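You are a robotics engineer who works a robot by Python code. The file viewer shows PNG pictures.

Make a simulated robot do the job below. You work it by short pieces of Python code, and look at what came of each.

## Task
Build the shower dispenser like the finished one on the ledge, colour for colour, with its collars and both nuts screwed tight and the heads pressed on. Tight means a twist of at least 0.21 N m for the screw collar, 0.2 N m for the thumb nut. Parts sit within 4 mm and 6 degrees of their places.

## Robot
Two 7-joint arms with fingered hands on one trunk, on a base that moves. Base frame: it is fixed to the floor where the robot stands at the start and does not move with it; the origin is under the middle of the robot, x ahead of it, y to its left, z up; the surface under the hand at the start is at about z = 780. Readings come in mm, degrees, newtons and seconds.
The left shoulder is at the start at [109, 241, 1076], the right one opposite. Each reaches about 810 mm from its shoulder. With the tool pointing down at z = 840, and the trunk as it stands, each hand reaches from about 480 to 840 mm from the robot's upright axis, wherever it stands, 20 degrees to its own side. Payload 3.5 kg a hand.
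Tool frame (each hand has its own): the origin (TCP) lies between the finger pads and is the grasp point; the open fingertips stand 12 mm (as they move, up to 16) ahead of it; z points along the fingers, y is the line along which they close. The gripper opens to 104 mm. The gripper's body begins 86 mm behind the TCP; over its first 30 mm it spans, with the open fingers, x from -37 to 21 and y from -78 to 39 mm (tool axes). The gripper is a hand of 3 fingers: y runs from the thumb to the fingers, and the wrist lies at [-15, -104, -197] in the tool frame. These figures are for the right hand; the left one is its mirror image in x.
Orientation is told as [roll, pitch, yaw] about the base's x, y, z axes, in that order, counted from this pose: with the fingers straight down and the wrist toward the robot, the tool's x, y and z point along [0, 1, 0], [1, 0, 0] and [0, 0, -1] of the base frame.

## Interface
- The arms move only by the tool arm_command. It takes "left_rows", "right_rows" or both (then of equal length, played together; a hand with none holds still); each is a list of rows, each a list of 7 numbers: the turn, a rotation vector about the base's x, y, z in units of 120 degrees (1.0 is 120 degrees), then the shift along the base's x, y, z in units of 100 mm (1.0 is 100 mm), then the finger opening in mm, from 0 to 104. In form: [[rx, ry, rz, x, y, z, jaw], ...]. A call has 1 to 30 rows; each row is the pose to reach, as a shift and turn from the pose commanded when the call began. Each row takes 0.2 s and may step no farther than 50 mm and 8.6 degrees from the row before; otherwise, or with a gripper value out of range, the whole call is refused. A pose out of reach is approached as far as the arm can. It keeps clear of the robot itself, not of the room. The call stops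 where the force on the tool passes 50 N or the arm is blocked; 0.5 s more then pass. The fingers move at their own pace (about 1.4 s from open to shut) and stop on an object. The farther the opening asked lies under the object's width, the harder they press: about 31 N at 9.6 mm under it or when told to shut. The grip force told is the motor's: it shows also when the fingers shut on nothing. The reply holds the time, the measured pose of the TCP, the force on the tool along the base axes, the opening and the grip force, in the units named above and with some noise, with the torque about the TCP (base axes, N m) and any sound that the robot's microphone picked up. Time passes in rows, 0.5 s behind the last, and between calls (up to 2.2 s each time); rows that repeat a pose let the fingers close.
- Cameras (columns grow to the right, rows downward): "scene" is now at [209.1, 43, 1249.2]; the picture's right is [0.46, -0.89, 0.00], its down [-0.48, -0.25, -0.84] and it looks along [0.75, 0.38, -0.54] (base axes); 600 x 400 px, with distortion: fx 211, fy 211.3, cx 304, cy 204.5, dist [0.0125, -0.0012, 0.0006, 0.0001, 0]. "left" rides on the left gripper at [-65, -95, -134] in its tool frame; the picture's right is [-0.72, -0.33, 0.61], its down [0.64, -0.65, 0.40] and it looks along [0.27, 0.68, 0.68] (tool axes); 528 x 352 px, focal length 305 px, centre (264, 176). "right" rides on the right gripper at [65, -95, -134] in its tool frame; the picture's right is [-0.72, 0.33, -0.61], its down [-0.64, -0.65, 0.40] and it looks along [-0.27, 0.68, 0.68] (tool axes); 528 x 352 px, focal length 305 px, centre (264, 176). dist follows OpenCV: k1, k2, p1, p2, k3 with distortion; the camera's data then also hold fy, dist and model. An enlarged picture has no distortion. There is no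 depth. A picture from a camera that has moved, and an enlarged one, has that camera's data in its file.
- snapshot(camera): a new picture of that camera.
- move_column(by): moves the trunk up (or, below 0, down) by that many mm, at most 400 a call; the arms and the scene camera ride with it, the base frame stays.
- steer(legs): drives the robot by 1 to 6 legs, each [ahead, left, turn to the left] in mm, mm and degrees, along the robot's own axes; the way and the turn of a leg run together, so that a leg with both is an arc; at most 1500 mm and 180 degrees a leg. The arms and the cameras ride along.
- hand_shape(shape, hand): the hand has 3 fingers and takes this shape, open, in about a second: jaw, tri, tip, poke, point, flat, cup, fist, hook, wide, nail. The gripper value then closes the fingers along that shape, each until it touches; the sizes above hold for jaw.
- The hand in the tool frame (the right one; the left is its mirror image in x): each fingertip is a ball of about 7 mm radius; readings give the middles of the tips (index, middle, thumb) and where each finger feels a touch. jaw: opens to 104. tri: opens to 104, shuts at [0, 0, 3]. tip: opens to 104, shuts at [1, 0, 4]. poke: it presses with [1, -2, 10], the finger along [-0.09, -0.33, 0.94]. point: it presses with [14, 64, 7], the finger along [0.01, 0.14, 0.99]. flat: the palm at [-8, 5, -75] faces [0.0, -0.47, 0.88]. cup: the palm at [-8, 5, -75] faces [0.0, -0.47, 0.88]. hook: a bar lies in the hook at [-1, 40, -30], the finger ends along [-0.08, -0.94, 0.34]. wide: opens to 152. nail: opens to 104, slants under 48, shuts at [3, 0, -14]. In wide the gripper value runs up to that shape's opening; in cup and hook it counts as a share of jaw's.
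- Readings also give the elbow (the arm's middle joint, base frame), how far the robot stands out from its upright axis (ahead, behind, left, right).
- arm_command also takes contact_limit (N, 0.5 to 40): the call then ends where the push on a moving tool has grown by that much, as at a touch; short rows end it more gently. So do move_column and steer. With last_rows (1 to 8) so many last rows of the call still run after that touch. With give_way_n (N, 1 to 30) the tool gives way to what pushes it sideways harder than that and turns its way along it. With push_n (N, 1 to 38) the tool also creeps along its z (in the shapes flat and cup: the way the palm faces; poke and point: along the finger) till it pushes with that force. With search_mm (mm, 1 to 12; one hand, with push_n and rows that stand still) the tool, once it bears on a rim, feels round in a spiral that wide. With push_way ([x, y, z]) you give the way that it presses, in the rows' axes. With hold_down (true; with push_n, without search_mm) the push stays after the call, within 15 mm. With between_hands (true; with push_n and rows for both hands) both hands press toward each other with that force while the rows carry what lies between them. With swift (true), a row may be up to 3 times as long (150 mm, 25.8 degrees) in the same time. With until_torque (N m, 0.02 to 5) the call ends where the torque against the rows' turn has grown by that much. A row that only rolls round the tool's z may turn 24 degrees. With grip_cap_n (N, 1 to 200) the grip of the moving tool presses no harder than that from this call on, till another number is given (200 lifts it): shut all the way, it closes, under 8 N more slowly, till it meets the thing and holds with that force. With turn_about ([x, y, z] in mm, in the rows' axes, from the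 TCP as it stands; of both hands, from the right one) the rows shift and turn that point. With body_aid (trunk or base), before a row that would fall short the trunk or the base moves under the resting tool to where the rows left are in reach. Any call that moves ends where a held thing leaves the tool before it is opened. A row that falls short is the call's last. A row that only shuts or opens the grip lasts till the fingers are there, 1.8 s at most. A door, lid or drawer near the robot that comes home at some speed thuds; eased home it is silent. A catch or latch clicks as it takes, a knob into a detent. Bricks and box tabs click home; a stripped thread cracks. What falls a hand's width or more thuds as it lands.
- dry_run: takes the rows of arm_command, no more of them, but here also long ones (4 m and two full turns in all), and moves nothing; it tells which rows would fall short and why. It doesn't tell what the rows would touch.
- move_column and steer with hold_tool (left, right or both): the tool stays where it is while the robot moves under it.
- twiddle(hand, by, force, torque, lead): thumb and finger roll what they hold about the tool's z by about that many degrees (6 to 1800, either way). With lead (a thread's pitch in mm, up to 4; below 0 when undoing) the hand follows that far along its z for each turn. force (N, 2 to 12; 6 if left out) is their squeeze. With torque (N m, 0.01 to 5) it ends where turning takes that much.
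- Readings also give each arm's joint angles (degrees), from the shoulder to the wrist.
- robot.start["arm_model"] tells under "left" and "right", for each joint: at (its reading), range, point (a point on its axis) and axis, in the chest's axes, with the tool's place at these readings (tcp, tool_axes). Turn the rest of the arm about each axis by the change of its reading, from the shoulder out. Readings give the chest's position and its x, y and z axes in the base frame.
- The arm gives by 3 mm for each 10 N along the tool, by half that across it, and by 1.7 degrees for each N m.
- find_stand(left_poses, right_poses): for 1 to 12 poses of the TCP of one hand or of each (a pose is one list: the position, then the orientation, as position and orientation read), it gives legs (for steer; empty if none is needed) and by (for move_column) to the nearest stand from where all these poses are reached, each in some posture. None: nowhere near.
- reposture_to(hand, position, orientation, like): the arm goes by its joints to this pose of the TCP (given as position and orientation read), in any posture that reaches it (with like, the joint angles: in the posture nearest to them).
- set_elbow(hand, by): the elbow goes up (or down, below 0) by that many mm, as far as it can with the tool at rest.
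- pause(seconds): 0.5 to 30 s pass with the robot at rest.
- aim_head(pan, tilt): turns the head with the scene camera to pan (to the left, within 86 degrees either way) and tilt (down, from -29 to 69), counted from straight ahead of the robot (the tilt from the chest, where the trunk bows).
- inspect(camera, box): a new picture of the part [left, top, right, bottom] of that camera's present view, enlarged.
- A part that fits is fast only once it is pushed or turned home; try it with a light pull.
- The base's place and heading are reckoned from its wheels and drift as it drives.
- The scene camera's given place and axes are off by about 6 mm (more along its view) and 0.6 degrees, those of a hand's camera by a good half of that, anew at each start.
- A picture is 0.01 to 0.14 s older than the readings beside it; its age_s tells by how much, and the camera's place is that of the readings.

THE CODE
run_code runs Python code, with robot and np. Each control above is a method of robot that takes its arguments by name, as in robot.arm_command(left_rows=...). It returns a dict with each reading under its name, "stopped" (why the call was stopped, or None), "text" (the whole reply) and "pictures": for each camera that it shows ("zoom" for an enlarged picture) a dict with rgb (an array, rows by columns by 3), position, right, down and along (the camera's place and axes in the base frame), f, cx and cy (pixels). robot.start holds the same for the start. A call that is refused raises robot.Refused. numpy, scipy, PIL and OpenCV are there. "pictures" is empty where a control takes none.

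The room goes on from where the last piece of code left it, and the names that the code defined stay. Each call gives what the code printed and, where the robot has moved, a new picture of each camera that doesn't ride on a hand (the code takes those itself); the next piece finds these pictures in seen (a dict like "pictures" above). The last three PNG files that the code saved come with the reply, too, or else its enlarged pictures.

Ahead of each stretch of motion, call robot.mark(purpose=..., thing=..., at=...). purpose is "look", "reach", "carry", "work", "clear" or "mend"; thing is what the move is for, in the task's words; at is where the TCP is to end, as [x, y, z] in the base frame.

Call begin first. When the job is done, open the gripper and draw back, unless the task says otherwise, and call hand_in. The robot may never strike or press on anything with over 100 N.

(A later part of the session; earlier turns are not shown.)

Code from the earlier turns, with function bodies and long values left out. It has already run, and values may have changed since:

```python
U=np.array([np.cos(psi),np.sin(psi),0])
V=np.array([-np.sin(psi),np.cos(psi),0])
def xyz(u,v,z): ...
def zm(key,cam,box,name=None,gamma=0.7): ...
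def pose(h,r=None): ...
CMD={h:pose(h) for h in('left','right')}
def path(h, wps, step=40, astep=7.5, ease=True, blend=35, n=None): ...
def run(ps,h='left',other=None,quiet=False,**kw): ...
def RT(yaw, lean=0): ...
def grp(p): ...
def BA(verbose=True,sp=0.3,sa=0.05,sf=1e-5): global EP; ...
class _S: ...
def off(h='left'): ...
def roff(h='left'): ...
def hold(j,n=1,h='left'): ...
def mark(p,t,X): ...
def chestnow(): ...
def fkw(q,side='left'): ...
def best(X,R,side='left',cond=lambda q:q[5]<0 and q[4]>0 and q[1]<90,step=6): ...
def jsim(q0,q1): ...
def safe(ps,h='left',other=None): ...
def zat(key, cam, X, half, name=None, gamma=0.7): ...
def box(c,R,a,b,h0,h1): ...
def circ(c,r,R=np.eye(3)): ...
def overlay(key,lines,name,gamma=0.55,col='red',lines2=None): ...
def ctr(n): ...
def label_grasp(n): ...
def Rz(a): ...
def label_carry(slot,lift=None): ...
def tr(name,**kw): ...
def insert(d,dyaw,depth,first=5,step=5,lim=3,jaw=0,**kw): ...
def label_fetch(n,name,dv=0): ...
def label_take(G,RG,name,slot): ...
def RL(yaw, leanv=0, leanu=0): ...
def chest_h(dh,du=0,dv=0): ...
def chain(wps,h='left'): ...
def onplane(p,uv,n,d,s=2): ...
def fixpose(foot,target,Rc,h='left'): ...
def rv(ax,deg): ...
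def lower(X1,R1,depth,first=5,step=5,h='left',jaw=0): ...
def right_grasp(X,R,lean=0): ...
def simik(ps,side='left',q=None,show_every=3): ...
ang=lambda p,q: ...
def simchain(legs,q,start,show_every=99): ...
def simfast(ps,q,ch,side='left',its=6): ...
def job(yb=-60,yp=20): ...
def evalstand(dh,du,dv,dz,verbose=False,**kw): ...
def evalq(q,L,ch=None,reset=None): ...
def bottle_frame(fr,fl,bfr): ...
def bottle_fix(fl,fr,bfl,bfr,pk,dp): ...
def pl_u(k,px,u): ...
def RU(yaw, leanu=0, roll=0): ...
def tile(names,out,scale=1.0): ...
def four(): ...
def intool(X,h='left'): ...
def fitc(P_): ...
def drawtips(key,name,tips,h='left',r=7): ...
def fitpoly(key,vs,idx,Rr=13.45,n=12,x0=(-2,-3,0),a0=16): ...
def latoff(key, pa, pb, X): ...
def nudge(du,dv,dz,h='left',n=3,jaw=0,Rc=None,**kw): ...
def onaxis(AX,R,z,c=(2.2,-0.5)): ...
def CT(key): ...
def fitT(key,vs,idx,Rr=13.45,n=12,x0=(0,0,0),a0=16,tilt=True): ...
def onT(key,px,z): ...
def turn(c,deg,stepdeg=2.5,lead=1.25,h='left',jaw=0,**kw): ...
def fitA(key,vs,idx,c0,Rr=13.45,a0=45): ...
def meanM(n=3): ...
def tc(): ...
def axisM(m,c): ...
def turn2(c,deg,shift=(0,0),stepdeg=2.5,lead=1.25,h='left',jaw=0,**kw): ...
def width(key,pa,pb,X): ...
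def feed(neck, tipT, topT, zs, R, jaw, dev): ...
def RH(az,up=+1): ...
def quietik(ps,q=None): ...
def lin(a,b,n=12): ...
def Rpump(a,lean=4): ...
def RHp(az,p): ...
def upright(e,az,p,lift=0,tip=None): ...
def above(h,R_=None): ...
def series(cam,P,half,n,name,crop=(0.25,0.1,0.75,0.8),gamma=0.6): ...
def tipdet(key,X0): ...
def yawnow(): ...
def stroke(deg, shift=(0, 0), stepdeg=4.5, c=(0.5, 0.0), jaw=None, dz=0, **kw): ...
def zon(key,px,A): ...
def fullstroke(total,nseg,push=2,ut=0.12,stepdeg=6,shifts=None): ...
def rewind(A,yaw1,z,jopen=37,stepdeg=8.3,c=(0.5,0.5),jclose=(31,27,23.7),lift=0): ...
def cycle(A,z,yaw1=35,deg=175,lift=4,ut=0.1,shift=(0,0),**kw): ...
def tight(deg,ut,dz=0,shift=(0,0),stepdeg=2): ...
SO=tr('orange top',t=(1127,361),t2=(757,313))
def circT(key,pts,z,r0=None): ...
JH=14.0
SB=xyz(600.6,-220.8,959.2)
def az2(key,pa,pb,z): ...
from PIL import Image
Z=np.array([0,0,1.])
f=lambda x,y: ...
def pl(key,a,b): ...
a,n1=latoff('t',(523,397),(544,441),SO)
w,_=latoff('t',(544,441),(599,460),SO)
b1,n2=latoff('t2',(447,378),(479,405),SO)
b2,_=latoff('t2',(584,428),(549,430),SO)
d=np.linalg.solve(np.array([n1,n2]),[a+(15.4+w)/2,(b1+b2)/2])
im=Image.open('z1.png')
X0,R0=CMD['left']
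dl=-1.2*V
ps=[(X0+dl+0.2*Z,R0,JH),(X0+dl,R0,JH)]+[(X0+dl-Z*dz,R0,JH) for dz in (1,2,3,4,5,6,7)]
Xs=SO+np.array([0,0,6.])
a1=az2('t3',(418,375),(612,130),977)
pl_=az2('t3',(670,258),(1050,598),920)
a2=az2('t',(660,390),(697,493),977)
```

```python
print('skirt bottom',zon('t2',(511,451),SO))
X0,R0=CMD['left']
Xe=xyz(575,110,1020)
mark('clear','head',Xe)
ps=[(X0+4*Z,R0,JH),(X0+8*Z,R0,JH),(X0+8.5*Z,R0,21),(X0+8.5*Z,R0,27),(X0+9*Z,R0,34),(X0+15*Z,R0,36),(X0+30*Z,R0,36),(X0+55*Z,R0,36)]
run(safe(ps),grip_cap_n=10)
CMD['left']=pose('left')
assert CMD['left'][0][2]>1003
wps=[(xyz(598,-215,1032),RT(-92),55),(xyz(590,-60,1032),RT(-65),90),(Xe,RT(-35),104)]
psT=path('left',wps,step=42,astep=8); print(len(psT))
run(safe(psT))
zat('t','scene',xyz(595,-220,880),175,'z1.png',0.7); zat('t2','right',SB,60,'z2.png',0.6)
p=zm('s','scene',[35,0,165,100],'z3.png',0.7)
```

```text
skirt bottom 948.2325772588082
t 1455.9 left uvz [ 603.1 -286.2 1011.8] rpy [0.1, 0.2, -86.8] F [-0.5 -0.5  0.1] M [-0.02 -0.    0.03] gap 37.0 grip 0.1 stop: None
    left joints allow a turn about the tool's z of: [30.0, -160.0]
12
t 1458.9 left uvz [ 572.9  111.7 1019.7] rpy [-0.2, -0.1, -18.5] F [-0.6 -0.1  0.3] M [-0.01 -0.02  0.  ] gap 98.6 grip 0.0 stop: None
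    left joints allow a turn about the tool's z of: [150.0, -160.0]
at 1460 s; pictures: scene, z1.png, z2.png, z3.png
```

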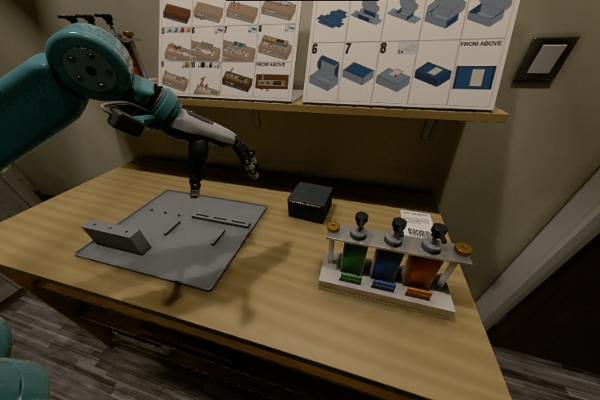

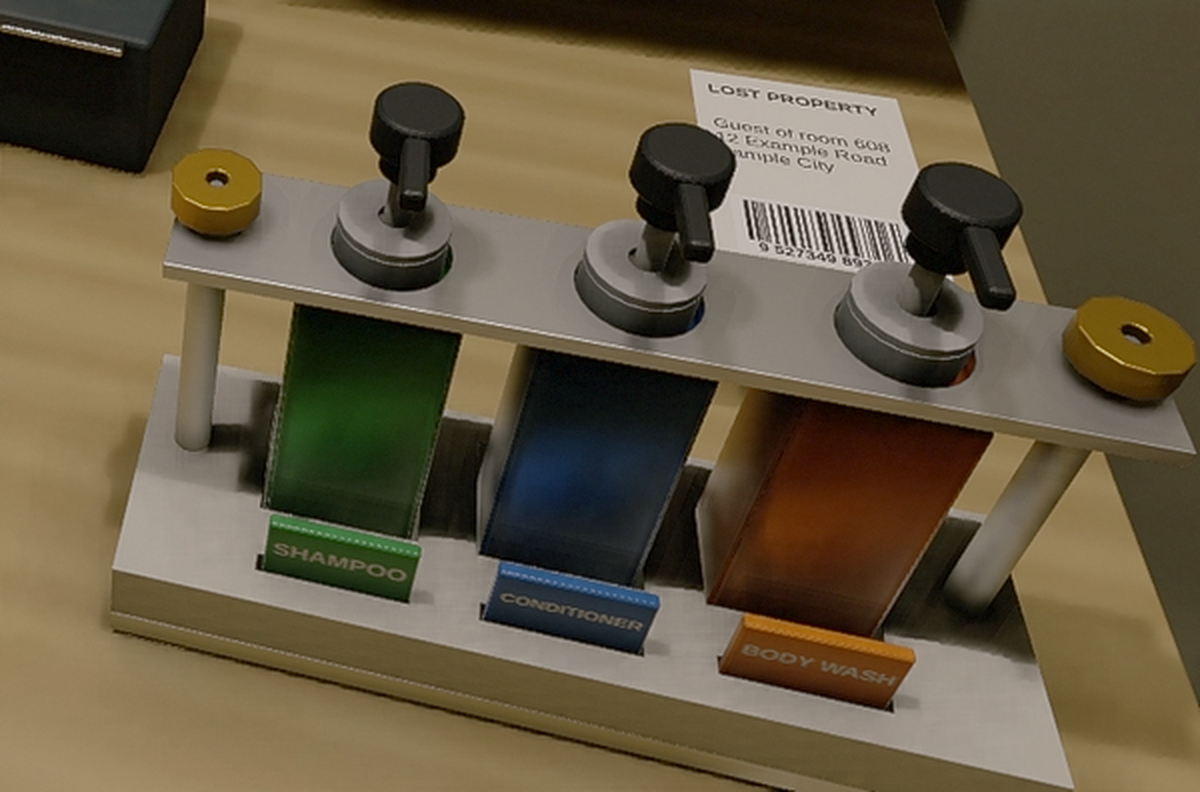

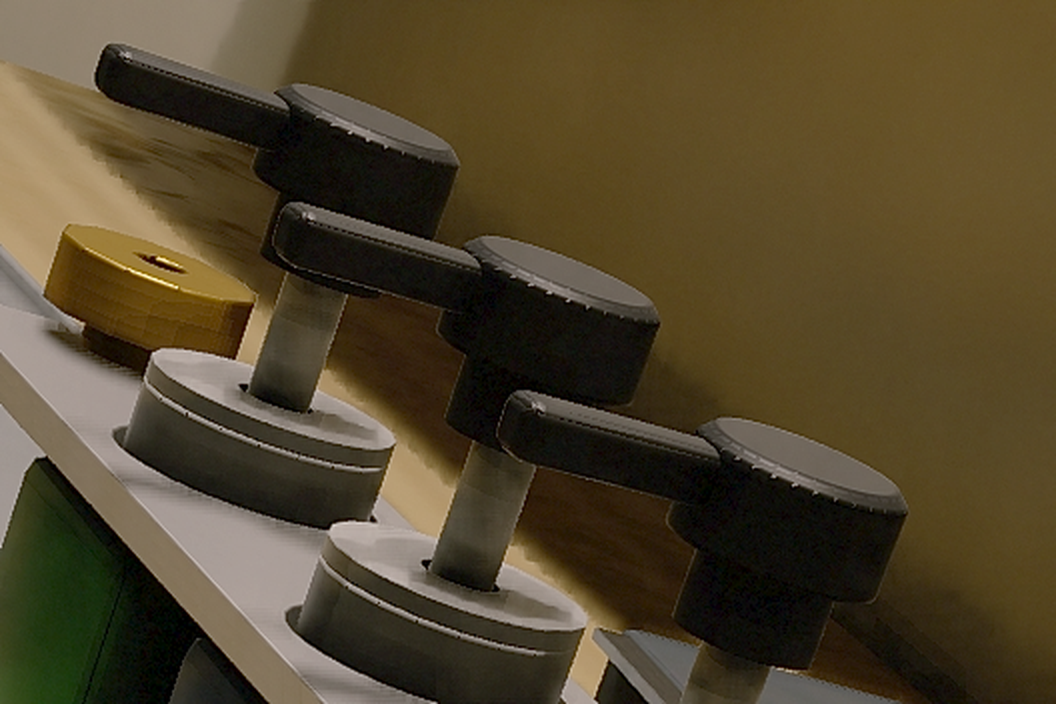

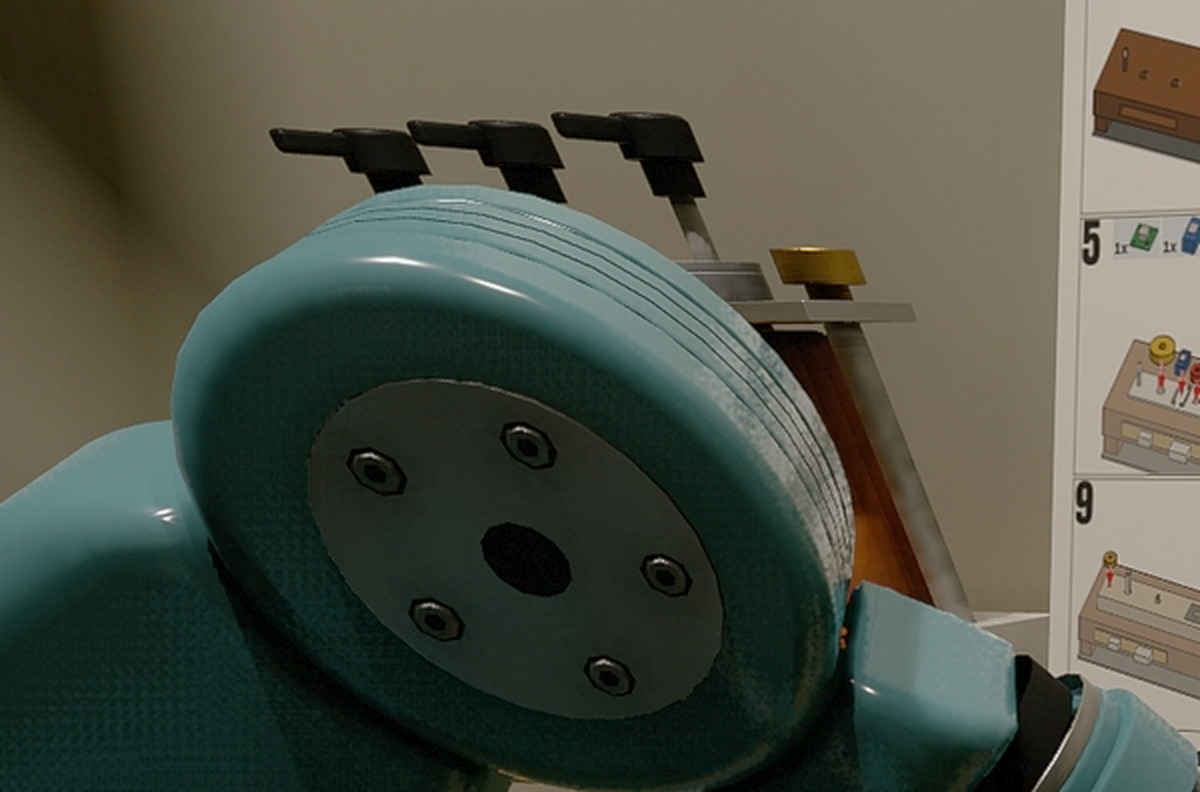

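```python
zat('t','scene',xyz(590,-220,955),110,'z1.png',0.55)
zat('t2','right',xyz(598,-250,935),110,'z2.png',0.55)
pl3=robot.snapshot(camera='left')['pictures']['left']; pr=robot.snapshot(camera='right')['pictures']['right']
im=Image.new('RGB',(1056,352)); im.paste(Image.fromarray(pl3['rgb']),(0,0)); im.paste(Image.fromarray(pr['rgb']),(528,0)); im.save('z3.png')
import glob,os; print(sorted(glob.glob('*.png'),key=os.path.getmtime)[:60])
```

```text
['z0.png', 'za.png', 'zb.png', 'zc.png', 'zd.png', 'z4.png', 'z1.png', 'z2.png', 'z3.png']
at 1464 s; pictures: z1.png, z2.png, z3.png
```

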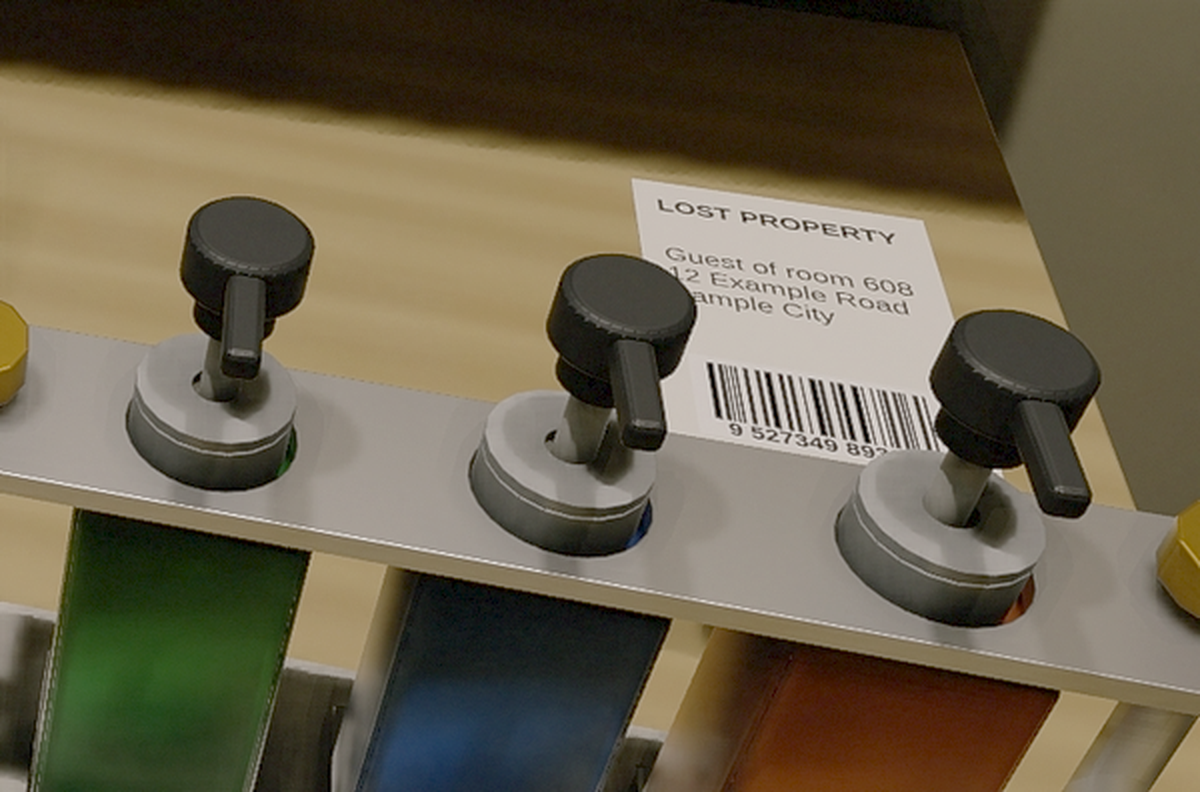

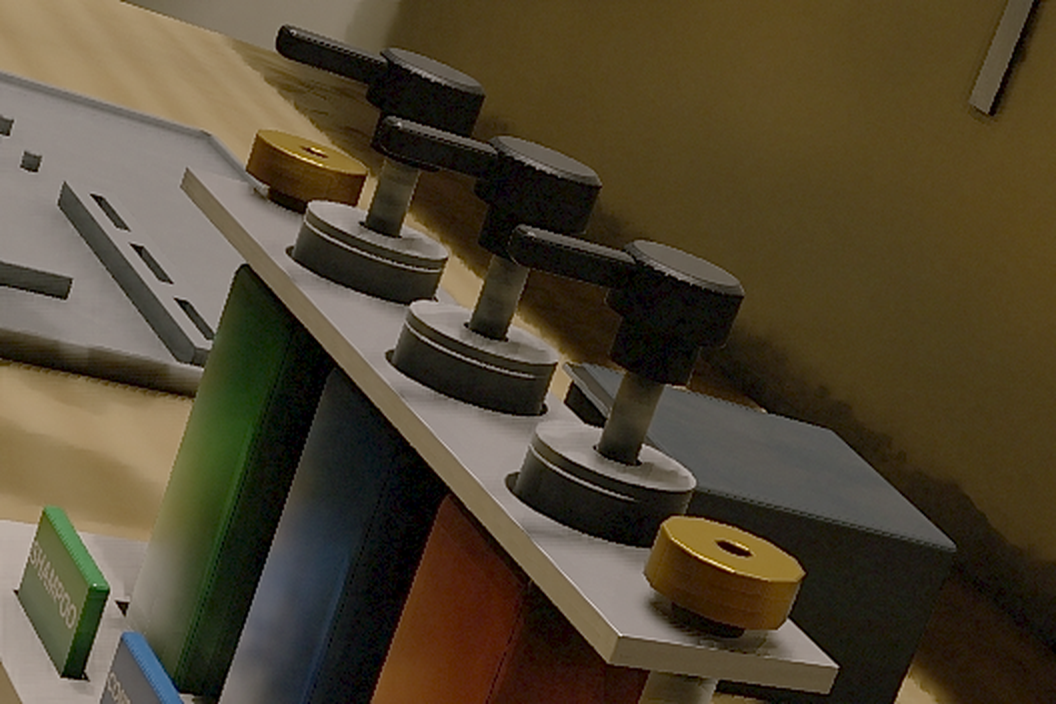

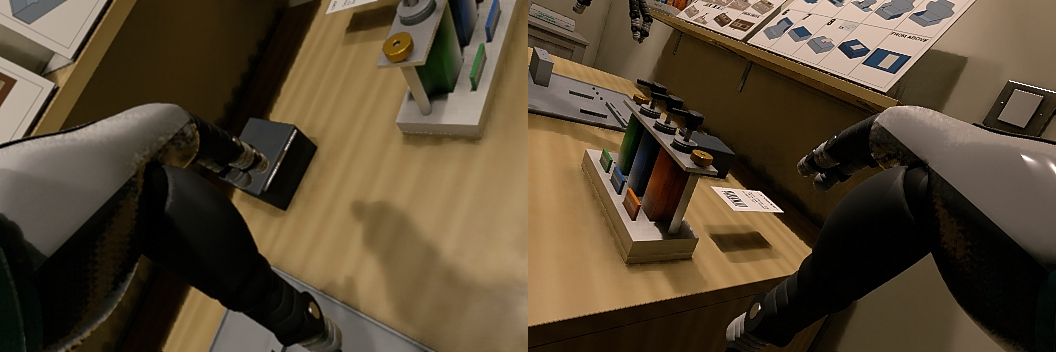

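```python
for n,a,b in (('green',(251,234),(436,68)),('blue',(627,296),(549,158)),('orange',(1023,355),(689,265))): tr(n+' head top',t=a,t2=b)
print('az',az2('t',(247,279),(241,355),969.5),az2('t',(633,343),(645,424),969.5),az2('t',(1040,403),(1069,492),969.5),'plate',az2('t',(2,473),(1195,694),920)-90)
ps0=robot.start['pictures']['scene']; Image.fromarray(ps0['rgb']).resize((1200,800),Image.LANCZOS).save('z1.png')
Image.fromarray(robot.snapshot(camera='scene')['pictures']['scene']['rgb']).resize((1200,800),Image.LANCZOS).save('z2.png')
```

```text
green head top [ 601.1  -153.55  970.49] [0.1, 0.1]
blue head top [ 601.74 -221.37  970.08] [0.2, 0.2]
orange head top [ 603.76 -287.88  969.93] [0.3, 0.3]
az 180.82158599446024 181.25649865787668 179.9658826136222 plate 180.6453135012872
at 1466 s; pictures: z1.png, z2.png
```

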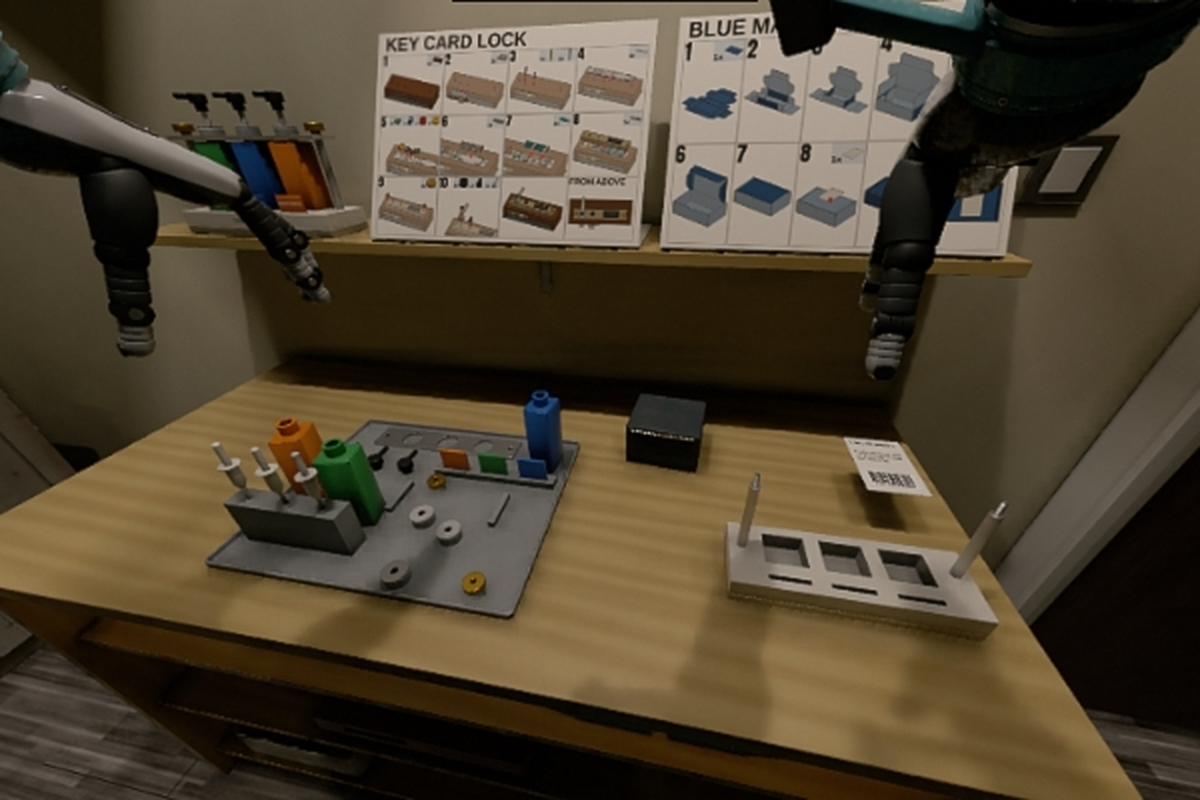

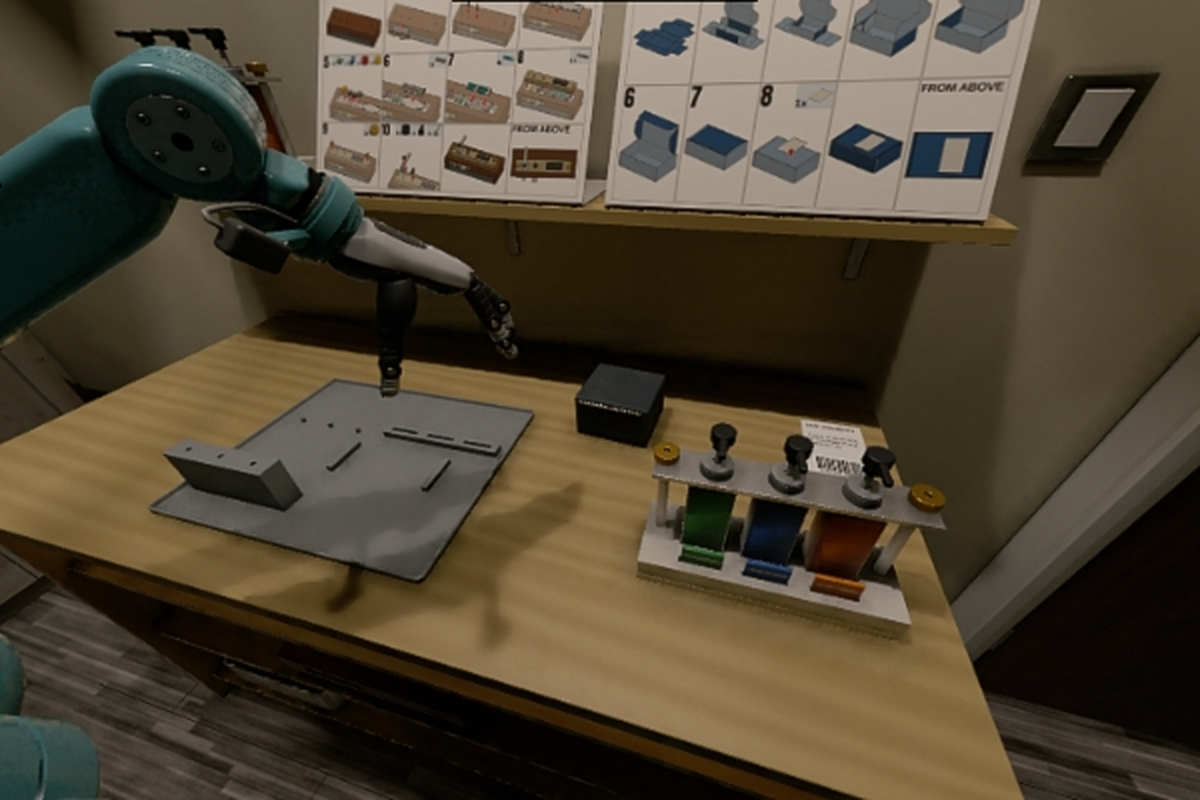

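Request:
hand_in()

```text
Handed in.
```

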